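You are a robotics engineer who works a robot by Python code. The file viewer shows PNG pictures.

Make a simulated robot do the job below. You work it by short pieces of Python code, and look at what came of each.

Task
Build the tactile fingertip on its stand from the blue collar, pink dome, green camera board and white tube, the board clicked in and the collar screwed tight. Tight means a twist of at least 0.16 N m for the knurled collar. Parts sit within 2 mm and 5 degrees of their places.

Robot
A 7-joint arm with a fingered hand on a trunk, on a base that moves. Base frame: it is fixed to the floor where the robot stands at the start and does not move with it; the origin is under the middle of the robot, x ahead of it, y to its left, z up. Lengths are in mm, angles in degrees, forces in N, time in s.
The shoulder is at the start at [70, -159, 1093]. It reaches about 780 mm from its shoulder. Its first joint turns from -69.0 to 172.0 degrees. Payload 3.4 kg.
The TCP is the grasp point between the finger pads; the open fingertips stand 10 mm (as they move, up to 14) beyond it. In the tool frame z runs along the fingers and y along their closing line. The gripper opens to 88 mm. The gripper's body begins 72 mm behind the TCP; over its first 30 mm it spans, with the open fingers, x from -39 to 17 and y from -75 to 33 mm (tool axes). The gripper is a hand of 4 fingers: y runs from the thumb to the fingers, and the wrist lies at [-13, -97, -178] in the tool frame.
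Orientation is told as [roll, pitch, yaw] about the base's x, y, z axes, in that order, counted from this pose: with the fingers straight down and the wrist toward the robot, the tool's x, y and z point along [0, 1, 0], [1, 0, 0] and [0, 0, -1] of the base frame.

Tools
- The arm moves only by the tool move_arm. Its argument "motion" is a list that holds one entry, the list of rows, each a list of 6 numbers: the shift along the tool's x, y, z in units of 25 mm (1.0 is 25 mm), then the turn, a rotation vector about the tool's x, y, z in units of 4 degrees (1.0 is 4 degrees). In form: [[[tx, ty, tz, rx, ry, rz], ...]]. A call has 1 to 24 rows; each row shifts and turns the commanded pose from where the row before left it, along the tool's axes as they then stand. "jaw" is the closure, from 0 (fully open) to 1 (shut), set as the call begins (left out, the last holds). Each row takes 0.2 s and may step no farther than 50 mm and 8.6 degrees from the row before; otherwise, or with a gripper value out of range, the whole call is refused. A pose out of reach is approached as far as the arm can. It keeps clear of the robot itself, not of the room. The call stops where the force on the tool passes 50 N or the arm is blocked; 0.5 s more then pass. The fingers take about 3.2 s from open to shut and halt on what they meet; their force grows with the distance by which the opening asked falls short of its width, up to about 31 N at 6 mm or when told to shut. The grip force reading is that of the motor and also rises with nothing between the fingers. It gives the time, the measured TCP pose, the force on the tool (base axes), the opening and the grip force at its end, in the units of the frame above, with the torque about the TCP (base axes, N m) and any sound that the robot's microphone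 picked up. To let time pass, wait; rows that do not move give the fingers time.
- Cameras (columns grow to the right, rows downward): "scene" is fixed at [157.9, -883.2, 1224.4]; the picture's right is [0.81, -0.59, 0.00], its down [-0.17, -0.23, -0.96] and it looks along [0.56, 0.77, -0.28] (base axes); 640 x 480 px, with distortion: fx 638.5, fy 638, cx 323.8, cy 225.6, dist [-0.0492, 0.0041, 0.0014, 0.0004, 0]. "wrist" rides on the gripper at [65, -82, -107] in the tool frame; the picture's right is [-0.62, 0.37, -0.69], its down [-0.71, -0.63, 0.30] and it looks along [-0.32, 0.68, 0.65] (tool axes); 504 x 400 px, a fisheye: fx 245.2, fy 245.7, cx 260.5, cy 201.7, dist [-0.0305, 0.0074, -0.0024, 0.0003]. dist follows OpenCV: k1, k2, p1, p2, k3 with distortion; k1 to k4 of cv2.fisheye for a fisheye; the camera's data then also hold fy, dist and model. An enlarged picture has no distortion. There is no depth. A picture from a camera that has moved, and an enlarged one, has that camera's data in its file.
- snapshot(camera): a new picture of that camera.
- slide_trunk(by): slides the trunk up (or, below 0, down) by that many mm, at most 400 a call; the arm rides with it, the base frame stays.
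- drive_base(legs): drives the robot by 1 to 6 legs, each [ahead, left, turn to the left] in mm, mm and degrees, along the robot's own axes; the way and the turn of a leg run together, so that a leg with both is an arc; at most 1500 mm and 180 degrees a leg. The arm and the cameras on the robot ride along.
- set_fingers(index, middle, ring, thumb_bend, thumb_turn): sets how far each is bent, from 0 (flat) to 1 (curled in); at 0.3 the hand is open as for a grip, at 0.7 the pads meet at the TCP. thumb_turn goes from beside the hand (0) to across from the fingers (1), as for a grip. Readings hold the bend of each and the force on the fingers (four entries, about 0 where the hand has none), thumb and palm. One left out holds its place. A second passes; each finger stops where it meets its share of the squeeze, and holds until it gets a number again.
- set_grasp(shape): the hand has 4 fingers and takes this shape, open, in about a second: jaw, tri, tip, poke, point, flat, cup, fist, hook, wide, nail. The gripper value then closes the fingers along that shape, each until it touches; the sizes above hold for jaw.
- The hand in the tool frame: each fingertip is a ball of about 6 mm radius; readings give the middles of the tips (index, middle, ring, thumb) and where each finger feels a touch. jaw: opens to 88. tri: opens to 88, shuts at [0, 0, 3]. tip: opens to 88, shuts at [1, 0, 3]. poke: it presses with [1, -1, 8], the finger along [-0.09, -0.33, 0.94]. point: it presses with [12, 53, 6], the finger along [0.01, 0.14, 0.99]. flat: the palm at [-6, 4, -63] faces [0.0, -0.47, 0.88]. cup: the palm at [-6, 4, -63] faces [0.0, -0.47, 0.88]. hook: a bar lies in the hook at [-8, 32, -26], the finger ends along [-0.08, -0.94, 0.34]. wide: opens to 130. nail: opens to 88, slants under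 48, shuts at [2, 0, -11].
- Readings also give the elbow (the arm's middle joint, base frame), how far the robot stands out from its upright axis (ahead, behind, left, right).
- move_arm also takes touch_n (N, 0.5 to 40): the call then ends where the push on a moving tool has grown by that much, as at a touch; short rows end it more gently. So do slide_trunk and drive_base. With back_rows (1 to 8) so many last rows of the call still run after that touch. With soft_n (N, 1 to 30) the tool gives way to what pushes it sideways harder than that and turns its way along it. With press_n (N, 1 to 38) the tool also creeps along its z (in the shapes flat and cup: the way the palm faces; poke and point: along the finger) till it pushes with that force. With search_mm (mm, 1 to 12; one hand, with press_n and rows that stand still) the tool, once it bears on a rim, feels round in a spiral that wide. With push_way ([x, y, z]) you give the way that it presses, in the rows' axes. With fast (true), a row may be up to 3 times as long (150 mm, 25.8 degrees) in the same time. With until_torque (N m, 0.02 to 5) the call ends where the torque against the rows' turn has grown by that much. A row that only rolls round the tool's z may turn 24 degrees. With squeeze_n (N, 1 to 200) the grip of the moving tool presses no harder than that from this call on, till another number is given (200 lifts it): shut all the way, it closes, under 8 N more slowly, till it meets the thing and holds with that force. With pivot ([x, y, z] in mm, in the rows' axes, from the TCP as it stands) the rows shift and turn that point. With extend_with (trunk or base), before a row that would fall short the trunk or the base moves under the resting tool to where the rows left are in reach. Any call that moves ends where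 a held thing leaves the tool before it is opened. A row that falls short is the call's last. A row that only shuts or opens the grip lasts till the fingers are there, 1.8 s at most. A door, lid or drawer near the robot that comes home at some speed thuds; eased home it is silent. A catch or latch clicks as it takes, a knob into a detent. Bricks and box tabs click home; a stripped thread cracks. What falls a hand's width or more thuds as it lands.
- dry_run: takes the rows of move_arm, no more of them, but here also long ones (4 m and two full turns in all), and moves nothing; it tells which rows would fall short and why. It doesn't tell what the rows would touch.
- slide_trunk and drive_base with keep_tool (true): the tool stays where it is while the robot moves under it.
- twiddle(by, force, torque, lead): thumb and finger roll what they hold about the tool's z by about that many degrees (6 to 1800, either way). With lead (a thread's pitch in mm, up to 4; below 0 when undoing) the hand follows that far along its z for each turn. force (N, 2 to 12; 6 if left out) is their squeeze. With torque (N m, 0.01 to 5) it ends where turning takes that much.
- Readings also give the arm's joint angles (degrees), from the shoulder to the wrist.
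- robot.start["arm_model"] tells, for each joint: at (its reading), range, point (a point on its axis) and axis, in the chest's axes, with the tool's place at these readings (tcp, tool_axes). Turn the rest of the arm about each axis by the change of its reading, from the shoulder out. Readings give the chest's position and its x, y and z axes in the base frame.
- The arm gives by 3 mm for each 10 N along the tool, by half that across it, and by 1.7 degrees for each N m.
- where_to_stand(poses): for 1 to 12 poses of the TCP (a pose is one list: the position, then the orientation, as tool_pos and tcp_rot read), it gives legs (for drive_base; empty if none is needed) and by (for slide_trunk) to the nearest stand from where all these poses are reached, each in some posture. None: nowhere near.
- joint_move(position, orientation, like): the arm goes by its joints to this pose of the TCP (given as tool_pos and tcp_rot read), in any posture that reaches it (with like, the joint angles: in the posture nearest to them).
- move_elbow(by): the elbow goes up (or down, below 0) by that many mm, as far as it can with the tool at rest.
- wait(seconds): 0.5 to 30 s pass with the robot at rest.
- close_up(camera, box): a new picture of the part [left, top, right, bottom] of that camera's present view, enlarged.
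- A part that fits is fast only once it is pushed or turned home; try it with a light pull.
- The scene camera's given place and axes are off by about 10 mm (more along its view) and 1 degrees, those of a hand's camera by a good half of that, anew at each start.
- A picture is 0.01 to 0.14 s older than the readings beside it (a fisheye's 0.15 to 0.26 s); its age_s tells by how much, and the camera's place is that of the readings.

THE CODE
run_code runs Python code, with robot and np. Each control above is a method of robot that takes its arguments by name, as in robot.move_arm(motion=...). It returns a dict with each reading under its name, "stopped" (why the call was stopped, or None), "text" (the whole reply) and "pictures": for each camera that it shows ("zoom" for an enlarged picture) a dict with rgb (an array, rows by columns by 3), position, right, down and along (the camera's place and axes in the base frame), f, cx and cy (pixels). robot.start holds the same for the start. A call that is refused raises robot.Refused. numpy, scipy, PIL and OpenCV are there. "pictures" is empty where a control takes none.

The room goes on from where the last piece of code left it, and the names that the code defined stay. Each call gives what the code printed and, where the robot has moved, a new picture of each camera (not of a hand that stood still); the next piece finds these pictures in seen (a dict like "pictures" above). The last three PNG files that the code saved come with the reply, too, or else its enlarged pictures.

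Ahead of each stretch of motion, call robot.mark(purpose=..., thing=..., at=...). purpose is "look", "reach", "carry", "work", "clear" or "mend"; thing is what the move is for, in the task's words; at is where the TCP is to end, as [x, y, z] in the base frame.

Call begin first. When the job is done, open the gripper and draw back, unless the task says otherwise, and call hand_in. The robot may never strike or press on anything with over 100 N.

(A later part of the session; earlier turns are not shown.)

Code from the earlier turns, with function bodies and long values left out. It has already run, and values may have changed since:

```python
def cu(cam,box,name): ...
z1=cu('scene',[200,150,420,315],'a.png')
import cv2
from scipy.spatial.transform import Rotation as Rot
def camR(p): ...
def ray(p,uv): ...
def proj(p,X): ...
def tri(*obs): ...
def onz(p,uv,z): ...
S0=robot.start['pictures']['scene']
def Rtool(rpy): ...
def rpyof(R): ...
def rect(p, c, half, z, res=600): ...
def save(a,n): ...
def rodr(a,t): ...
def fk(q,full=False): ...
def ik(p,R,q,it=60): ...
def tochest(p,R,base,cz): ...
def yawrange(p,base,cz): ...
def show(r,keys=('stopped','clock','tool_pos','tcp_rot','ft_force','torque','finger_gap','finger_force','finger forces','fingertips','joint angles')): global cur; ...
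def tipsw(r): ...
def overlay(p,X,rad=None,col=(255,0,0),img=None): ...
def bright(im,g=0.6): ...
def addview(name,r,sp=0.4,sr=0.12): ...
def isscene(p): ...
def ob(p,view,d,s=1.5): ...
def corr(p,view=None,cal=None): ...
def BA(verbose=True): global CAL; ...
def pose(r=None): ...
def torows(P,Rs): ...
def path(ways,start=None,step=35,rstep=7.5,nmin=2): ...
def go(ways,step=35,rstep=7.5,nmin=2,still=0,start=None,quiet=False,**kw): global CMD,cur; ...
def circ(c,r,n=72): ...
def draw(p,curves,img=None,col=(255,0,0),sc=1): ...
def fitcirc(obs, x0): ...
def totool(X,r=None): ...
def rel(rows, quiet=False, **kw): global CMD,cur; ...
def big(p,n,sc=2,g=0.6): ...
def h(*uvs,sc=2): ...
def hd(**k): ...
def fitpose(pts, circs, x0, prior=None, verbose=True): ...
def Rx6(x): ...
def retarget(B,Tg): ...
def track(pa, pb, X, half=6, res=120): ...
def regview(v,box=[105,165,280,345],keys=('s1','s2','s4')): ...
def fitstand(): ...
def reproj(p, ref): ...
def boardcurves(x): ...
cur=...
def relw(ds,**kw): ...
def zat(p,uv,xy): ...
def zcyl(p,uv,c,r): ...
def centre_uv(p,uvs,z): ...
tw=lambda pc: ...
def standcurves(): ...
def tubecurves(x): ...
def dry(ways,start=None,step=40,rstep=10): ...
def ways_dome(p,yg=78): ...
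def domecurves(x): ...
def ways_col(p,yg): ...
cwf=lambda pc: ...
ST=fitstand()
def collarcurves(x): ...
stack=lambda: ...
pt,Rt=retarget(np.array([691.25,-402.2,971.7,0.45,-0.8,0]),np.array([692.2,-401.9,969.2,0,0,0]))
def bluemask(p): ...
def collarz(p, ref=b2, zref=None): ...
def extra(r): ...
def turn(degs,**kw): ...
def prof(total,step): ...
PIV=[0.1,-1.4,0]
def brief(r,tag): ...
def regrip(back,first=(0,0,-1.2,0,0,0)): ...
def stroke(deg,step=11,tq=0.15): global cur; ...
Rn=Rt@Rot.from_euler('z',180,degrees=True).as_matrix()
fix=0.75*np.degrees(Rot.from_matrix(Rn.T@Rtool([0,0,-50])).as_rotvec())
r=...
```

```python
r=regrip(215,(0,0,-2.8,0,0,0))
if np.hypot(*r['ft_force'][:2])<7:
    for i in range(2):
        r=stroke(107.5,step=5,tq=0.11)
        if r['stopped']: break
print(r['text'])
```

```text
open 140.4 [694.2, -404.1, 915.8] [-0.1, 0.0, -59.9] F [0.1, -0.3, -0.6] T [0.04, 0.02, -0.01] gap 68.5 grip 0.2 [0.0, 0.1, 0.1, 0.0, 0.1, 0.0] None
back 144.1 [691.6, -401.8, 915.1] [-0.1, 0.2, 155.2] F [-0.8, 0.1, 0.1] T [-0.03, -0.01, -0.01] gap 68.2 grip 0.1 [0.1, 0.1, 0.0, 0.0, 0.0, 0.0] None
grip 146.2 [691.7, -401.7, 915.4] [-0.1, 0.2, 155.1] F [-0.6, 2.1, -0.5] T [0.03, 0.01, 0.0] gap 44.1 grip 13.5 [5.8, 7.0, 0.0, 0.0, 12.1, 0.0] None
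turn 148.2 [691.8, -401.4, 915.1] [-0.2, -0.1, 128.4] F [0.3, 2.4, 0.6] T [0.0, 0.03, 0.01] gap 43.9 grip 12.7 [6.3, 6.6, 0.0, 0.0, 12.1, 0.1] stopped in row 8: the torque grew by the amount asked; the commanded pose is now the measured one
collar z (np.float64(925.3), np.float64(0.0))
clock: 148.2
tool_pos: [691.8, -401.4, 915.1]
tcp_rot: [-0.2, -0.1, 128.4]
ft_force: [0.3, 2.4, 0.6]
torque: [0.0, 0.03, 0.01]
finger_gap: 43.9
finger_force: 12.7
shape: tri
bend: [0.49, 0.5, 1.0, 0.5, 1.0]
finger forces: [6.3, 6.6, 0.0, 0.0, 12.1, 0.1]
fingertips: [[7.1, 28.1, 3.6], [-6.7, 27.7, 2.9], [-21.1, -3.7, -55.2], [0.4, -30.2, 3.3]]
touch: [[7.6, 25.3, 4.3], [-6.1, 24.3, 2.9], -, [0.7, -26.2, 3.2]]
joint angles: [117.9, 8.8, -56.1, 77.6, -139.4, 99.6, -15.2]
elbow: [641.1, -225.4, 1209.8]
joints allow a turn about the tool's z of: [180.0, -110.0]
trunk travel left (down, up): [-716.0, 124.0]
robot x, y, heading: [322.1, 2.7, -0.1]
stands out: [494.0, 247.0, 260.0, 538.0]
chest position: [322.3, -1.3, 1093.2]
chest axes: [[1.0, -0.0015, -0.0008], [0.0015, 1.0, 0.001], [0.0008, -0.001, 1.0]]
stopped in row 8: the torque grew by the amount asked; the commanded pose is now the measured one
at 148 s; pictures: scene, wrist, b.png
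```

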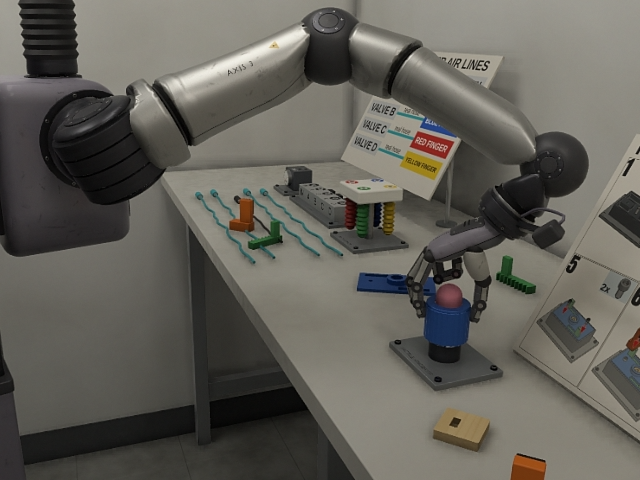

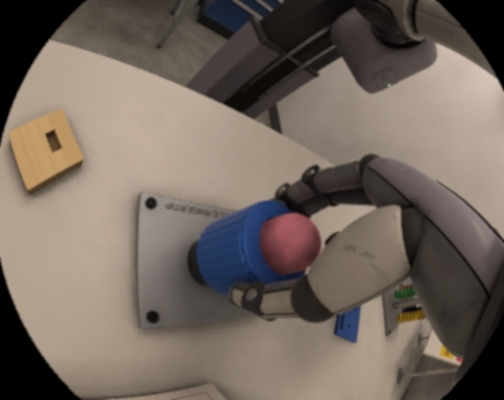

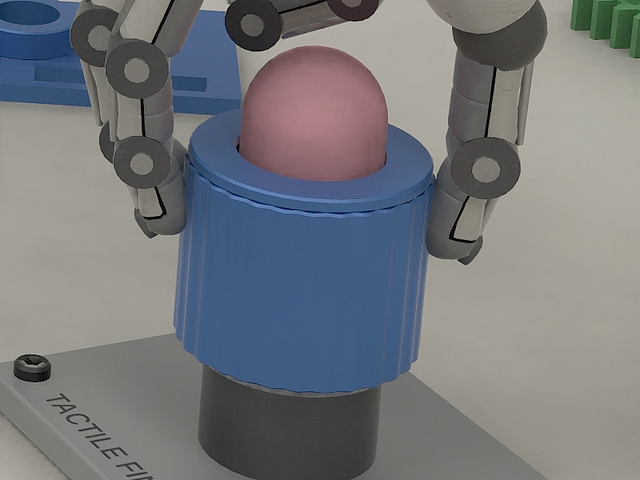

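```python
def nudge(degs,tq=0.25,**kw):
    global cur
    r=robot.move_arm(motion=[[[0,0,0,0,0,d/4] for d in degs]],pivot=PIV,until_torque=tq,**kw);brief(r,'nudge');cur=r;print('    ',r['fingertips']);return r
for i in range(4):
    r=nudge([1.5]*3)
    if r['stopped'] or r['torque'][2]>0.17: break
```

```text
nudge 149.2 [691.7, -402.0, 915.3] [-0.1, -0.3, 123.9] F [-2.4, 2.1, 0.8] T [0.01, -0.02, 0.18] gap 43.8 grip 12.8 [6.4, 7.5, 0.0, 0.1, 11.6, 0.0] None
     [[7.4, 28.2, 3.0], [-6.9, 27.9, 4.6], [-21.1, -3.7, -55.2], [-0.8, -29.6, 2.3]]
at 149 s; pictures: scene, wrist
```

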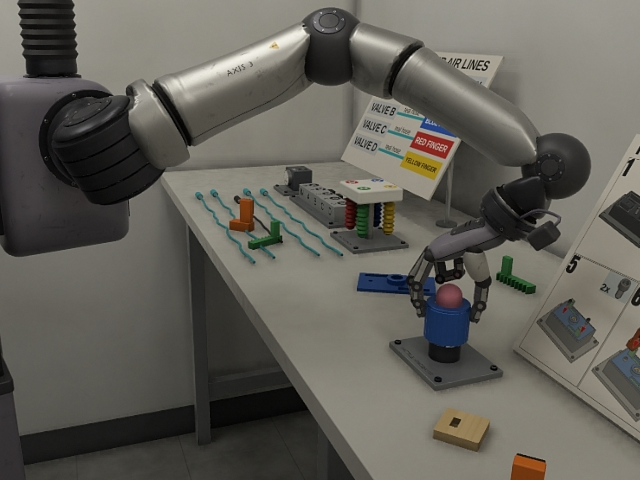

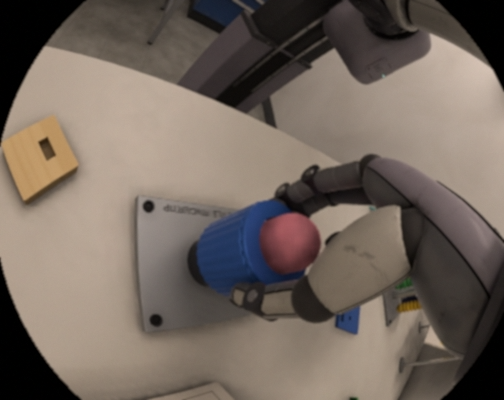

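```python
def unwrap(p,zc=893,r=26.1):
    pc=corr(p);th=np.radians(np.linspace(222-75,222+75,601));zz=np.linspace(zc+14,zc-14,112)
    X=np.array([[ST[0]+r*np.cos(t),ST[1]+r*np.sin(t),z] for z in zz for t in th]);uv=proj(pc,X).astype(np.float32).reshape(len(zz),len(th),2)
    return cv2.remap(p['rgb'],uv[...,0],uv[...,1],cv2.INTER_CUBIC)
strips=[unwrap(cu('scene',[405,292,491,356],'b.png'))]
for i in range(3):
    r=nudge([1.25,1.25],tq=0.2)
    strips.append(unwrap(cu('scene',[405,292,491,356],'b.png')))
    if r['stopped'] or r['torque'][2]>0.235: break
ts=[r['torque'][2]]
for i in range(2):
    r=robot.wait(seconds=0.5);ts.append(r['torque'][2]);brief(r,'hold');cur=r
print(ts)
save(cv2.resize(bright(np.vstack(strips)),None,fx=2,fy=2,interpolation=cv2.INTER_CUBIC),'a.png')
```

```text
nudge 149.9 [691.8, -401.9, 915.0] [-0.2, -0.1, 121.8] F [0.6, 1.3, 2.1] T [0.03, -0.01, 0.23] gap 43.3 grip 13.0 [6.0, 6.9, 0.0, 0.0, 12.9, 0.0] None
     [[7.4, 28.2, 3.0], [-7.1, 27.8, 2.9], [-21.1, -3.7, -55.2], [-1.1, -30.4, 2.0]]
nudge 150.7 [693.5, -401.6, 915.5] [-0.3, -0.2, 119.4] F [-1.6, 1.2, 1.9] T [0.05, -0.01, 0.23] gap 43.3 grip 13.1 [6.5, 6.9, 0.0, 0.0, 12.4, 0.1] None
     [[7.4, 28.2, 3.0], [-7.1, 27.8, 2.9], [-21.1, -3.7, -55.2], [0.0, -29.2, 1.1]]
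nudge 151.5 [693.3, -401.8, 915.4] [-0.3, -0.2, 116.8] F [1.6, 2.6, 2.2] T [-0.03, 0.02, 0.27] gap 43.4 grip 13.4 [6.5, 7.3, 0.0, 0.1, 12.9, 0.0] None
     [[7.4, 28.2, 3.0], [-7.1, 27.8, 2.9], [-21.1, -3.7, -55.2], [-1.3, -28.6, 2.7]]
hold 152.0 [693.2, -401.9, 915.4] [-0.3, -0.2, 116.7] F [0.8, 2.9, 1.8] T [0.03, -0.01, 0.27] gap 43.4 grip 13.1 [6.5, 7.5, 0.0, 0.0, 12.7, 0.0] None
hold 152.5 [693.2, -401.9, 915.4] [-0.3, -0.2, 116.7] F [0.8, 2.4, 2.4] T [-0.01, 0.02, 0.27] gap 43.4 grip 13.1 [6.5, 7.4, 0.0, 0.0, 12.7, 0.1] None
[0.27, 0.27, 0.27]
at 152 s; pictures: scene, wrist, b.png, a.png
```

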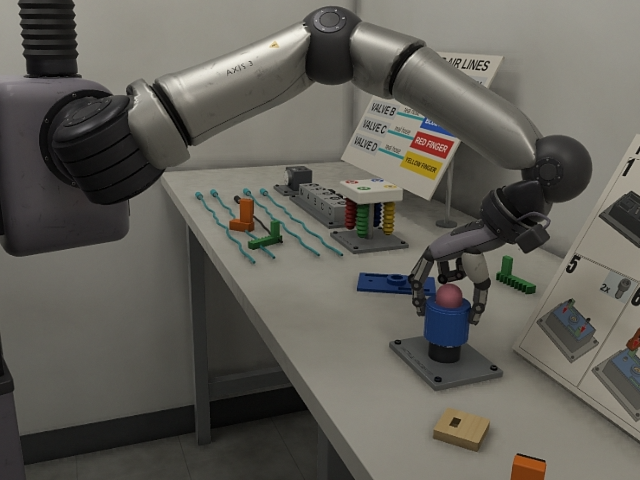

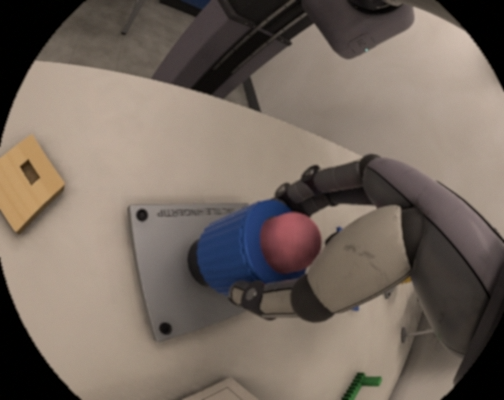

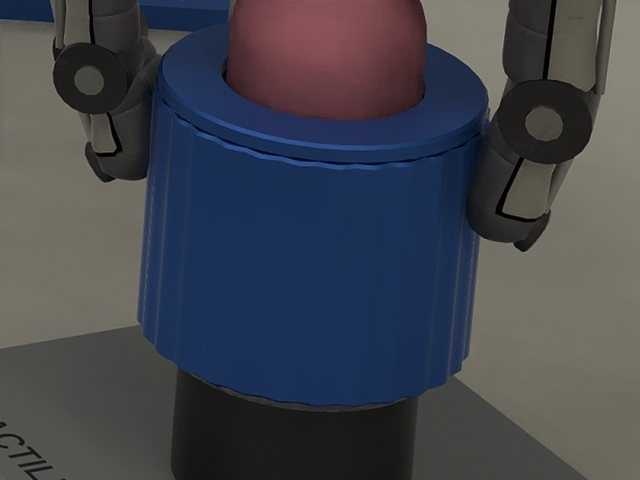

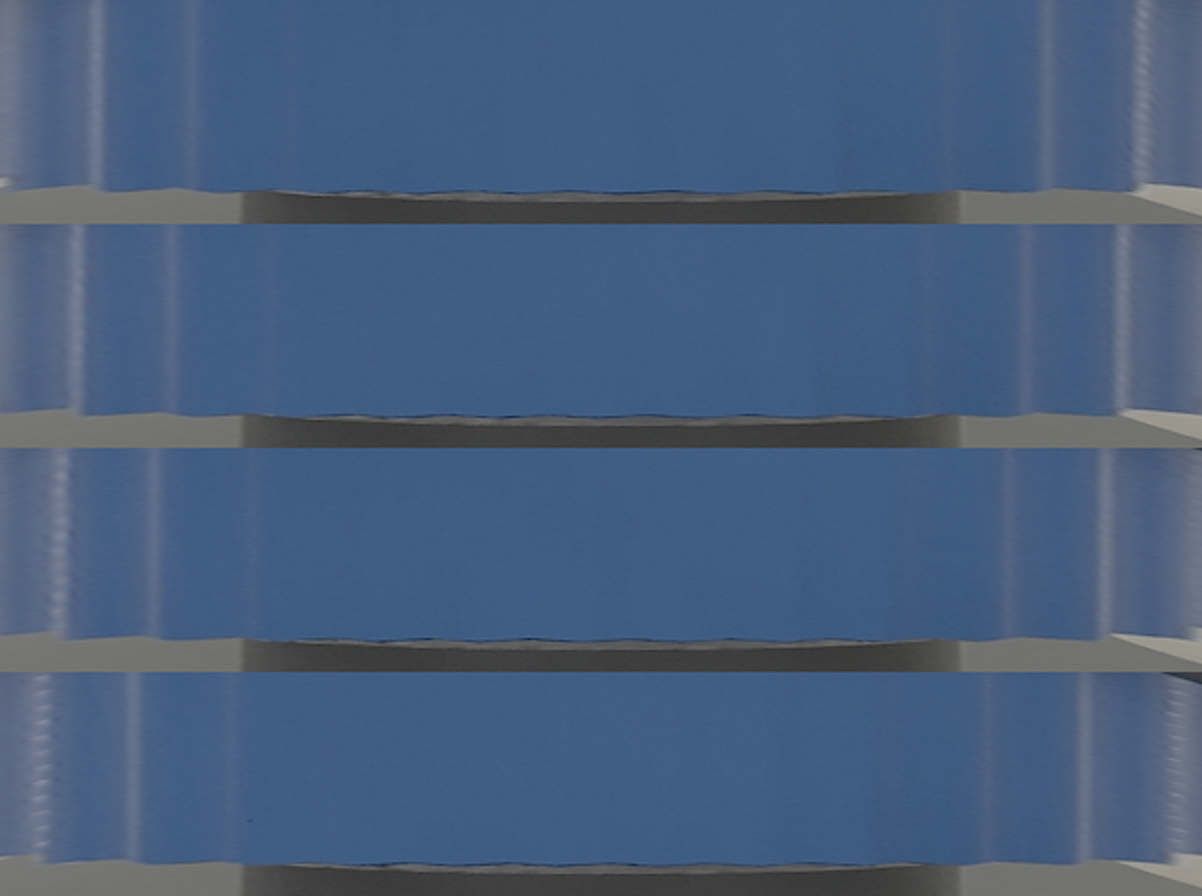

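```python
robot.mark(purpose='clear',thing='blue collar',at=[640,-410,1040])
r=robot.move_arm(motion=[[[0,0,-0.03,0,0,0],[0]*6,[0]*6]],jaw=0.2);brief(r,'open');cur=r
assert r['finger_gap']>58
p,Rr=pose()
r=go([(p+[0,0,52],Rr),([640,-410,1040],[0,0,100])],step=20,jaw=0.0,still=2);extra(r)
ff=cu('scene',[392,275,508,362],'a.png');print(collarz(ff))
save(draw(corr(ff),collarcurves(np.array([ST[0],ST[1],925.25,0,0,0])),sc=2),'a.png')
fa=cu('scene',[200,150,420,315],'b.png');save(np.hstack([z1['rgb'],fa['rgb']]),'b.png')
sn=robot.snapshot(camera='scene')['pictures']['scene'];save(np.hstack([S0['rgb'],sn['rgb']]),'c.png')
```

```text
open 154.0 [692.4, -400.3, 916.4] [-0.2, -0.4, 116.3] F [-0.7, 0.5, -0.3] T [-0.01, -0.03, 0.0] gap 73.1 grip 0.0 [0.0, 0.1, 0.1, 0.1, 0.1, 0.1] None
11 rows
stopped None
clock 156.7
tool_pos [639.7, -410.4, 1039.0]
tcp_rot [0.1, 0.4, 100.3]
ft_force [0.0, -0.6, -0.2]
torque [0.0, -0.02, 0.01]
finger_gap 81.7
finger_force 0.0
finger forces [0.1, 0.0, 0.1, 0.0, 0.0, 0.0]
fingertips [[8.1, 49.5, 2.2], [-6.4, 50.2, 3.4], [-21.2, -6.2, -47.4], [-0.2, -50.0, 0.2]]
joint angles [135.8, 8.0, -69.7, 86.0, -138.6, 109.8, 2.1]
  >> mean force: [-0.36, -0.13, -0.02]
  >> joints allow a turn about the tool's z of: [120.0, -100.0]
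(np.float64(925.3), np.float64(-0.001))
at 160 s; pictures: scene, wrist, a.png, b.png, c.png
```

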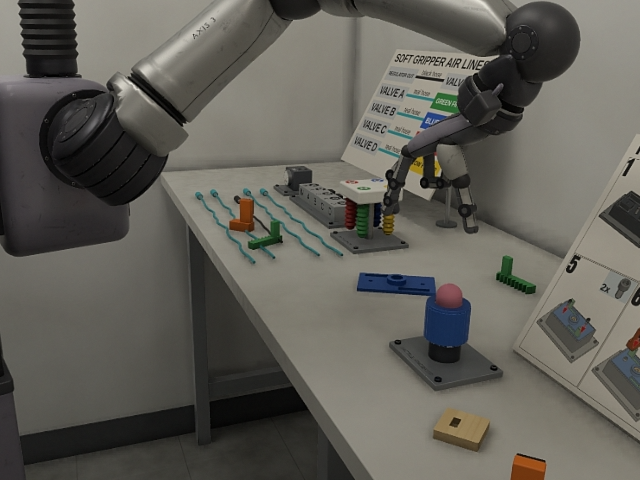

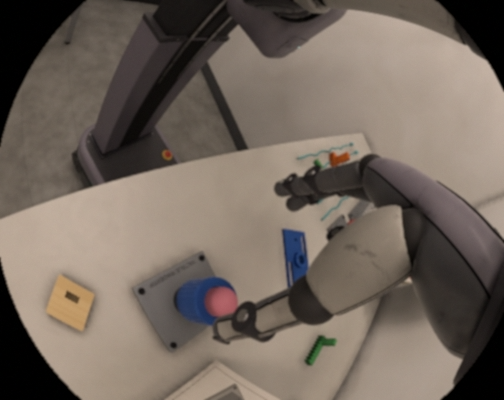

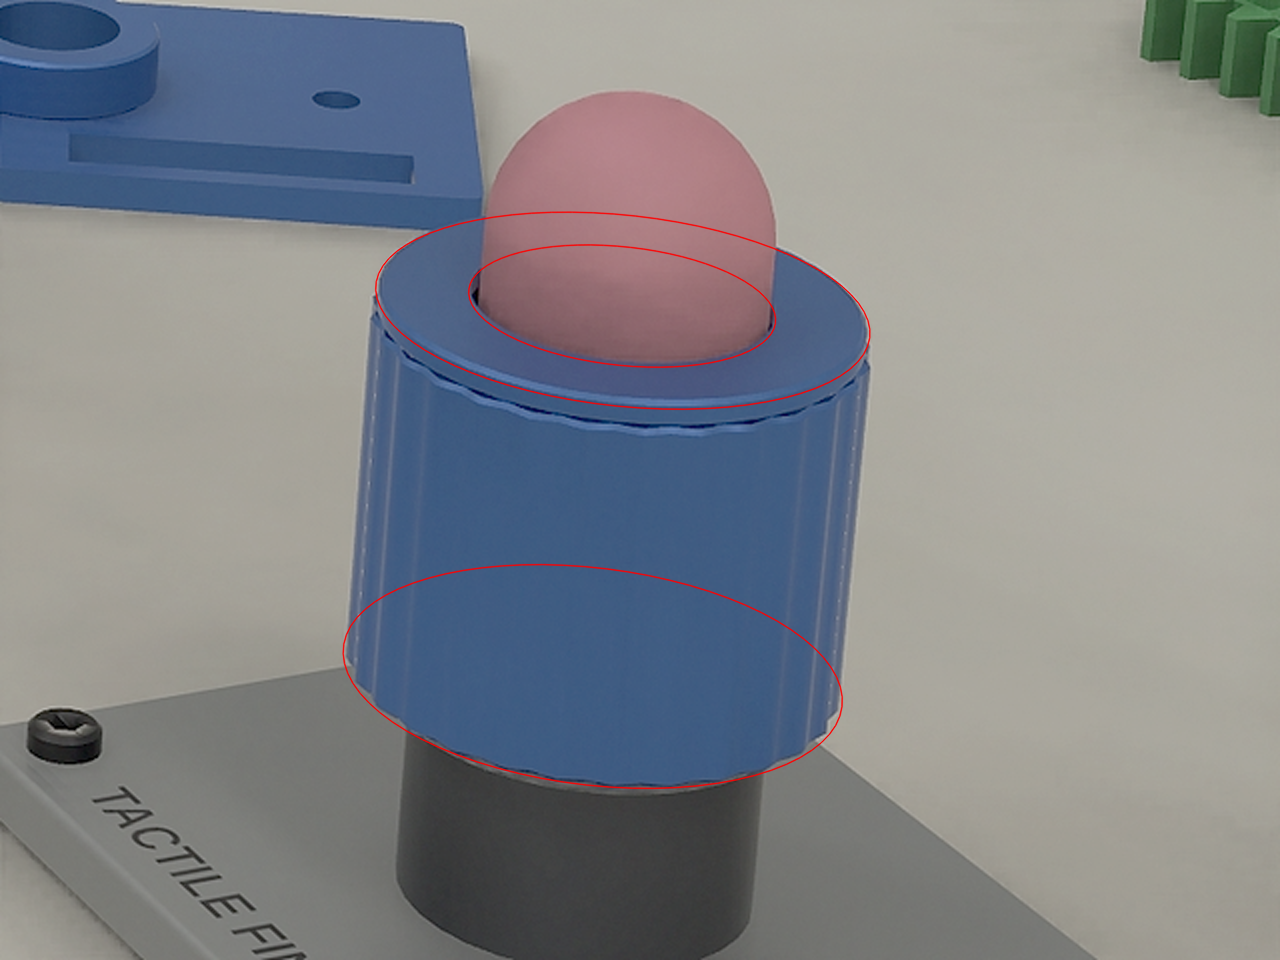

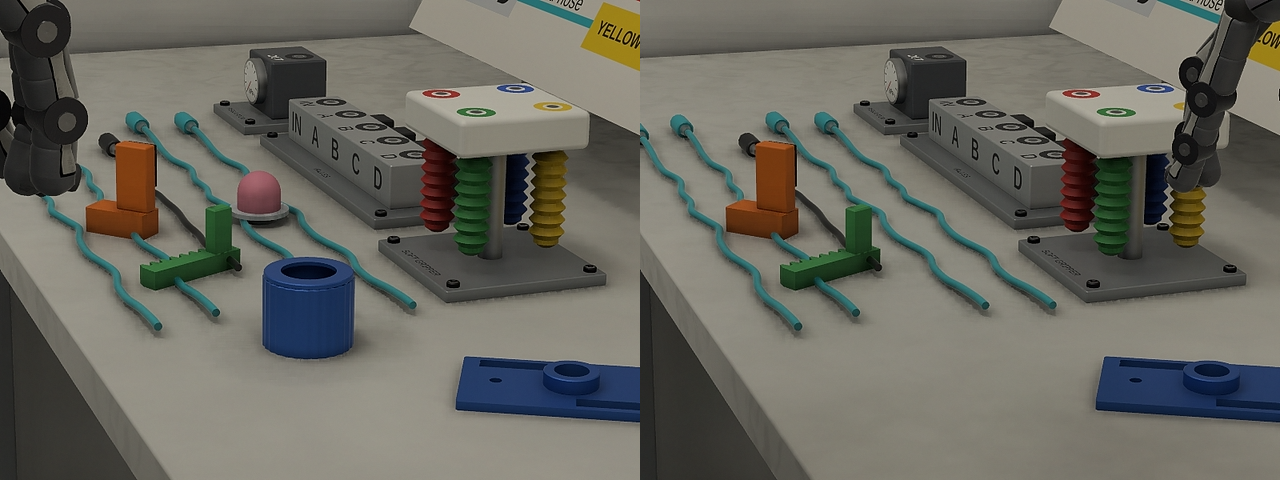

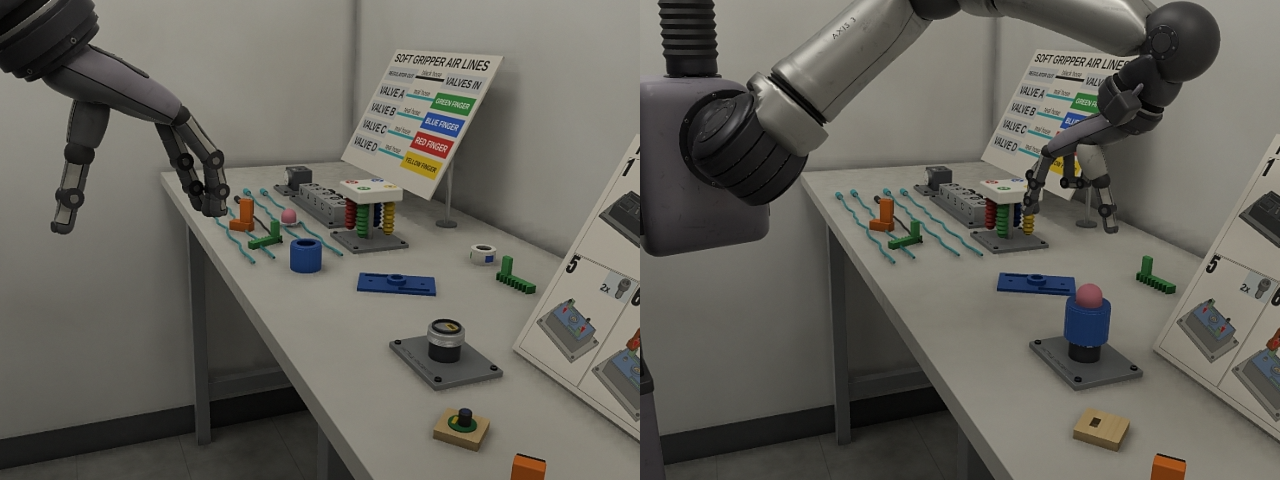

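Request:
hand_in()

```text
Handed in.
```

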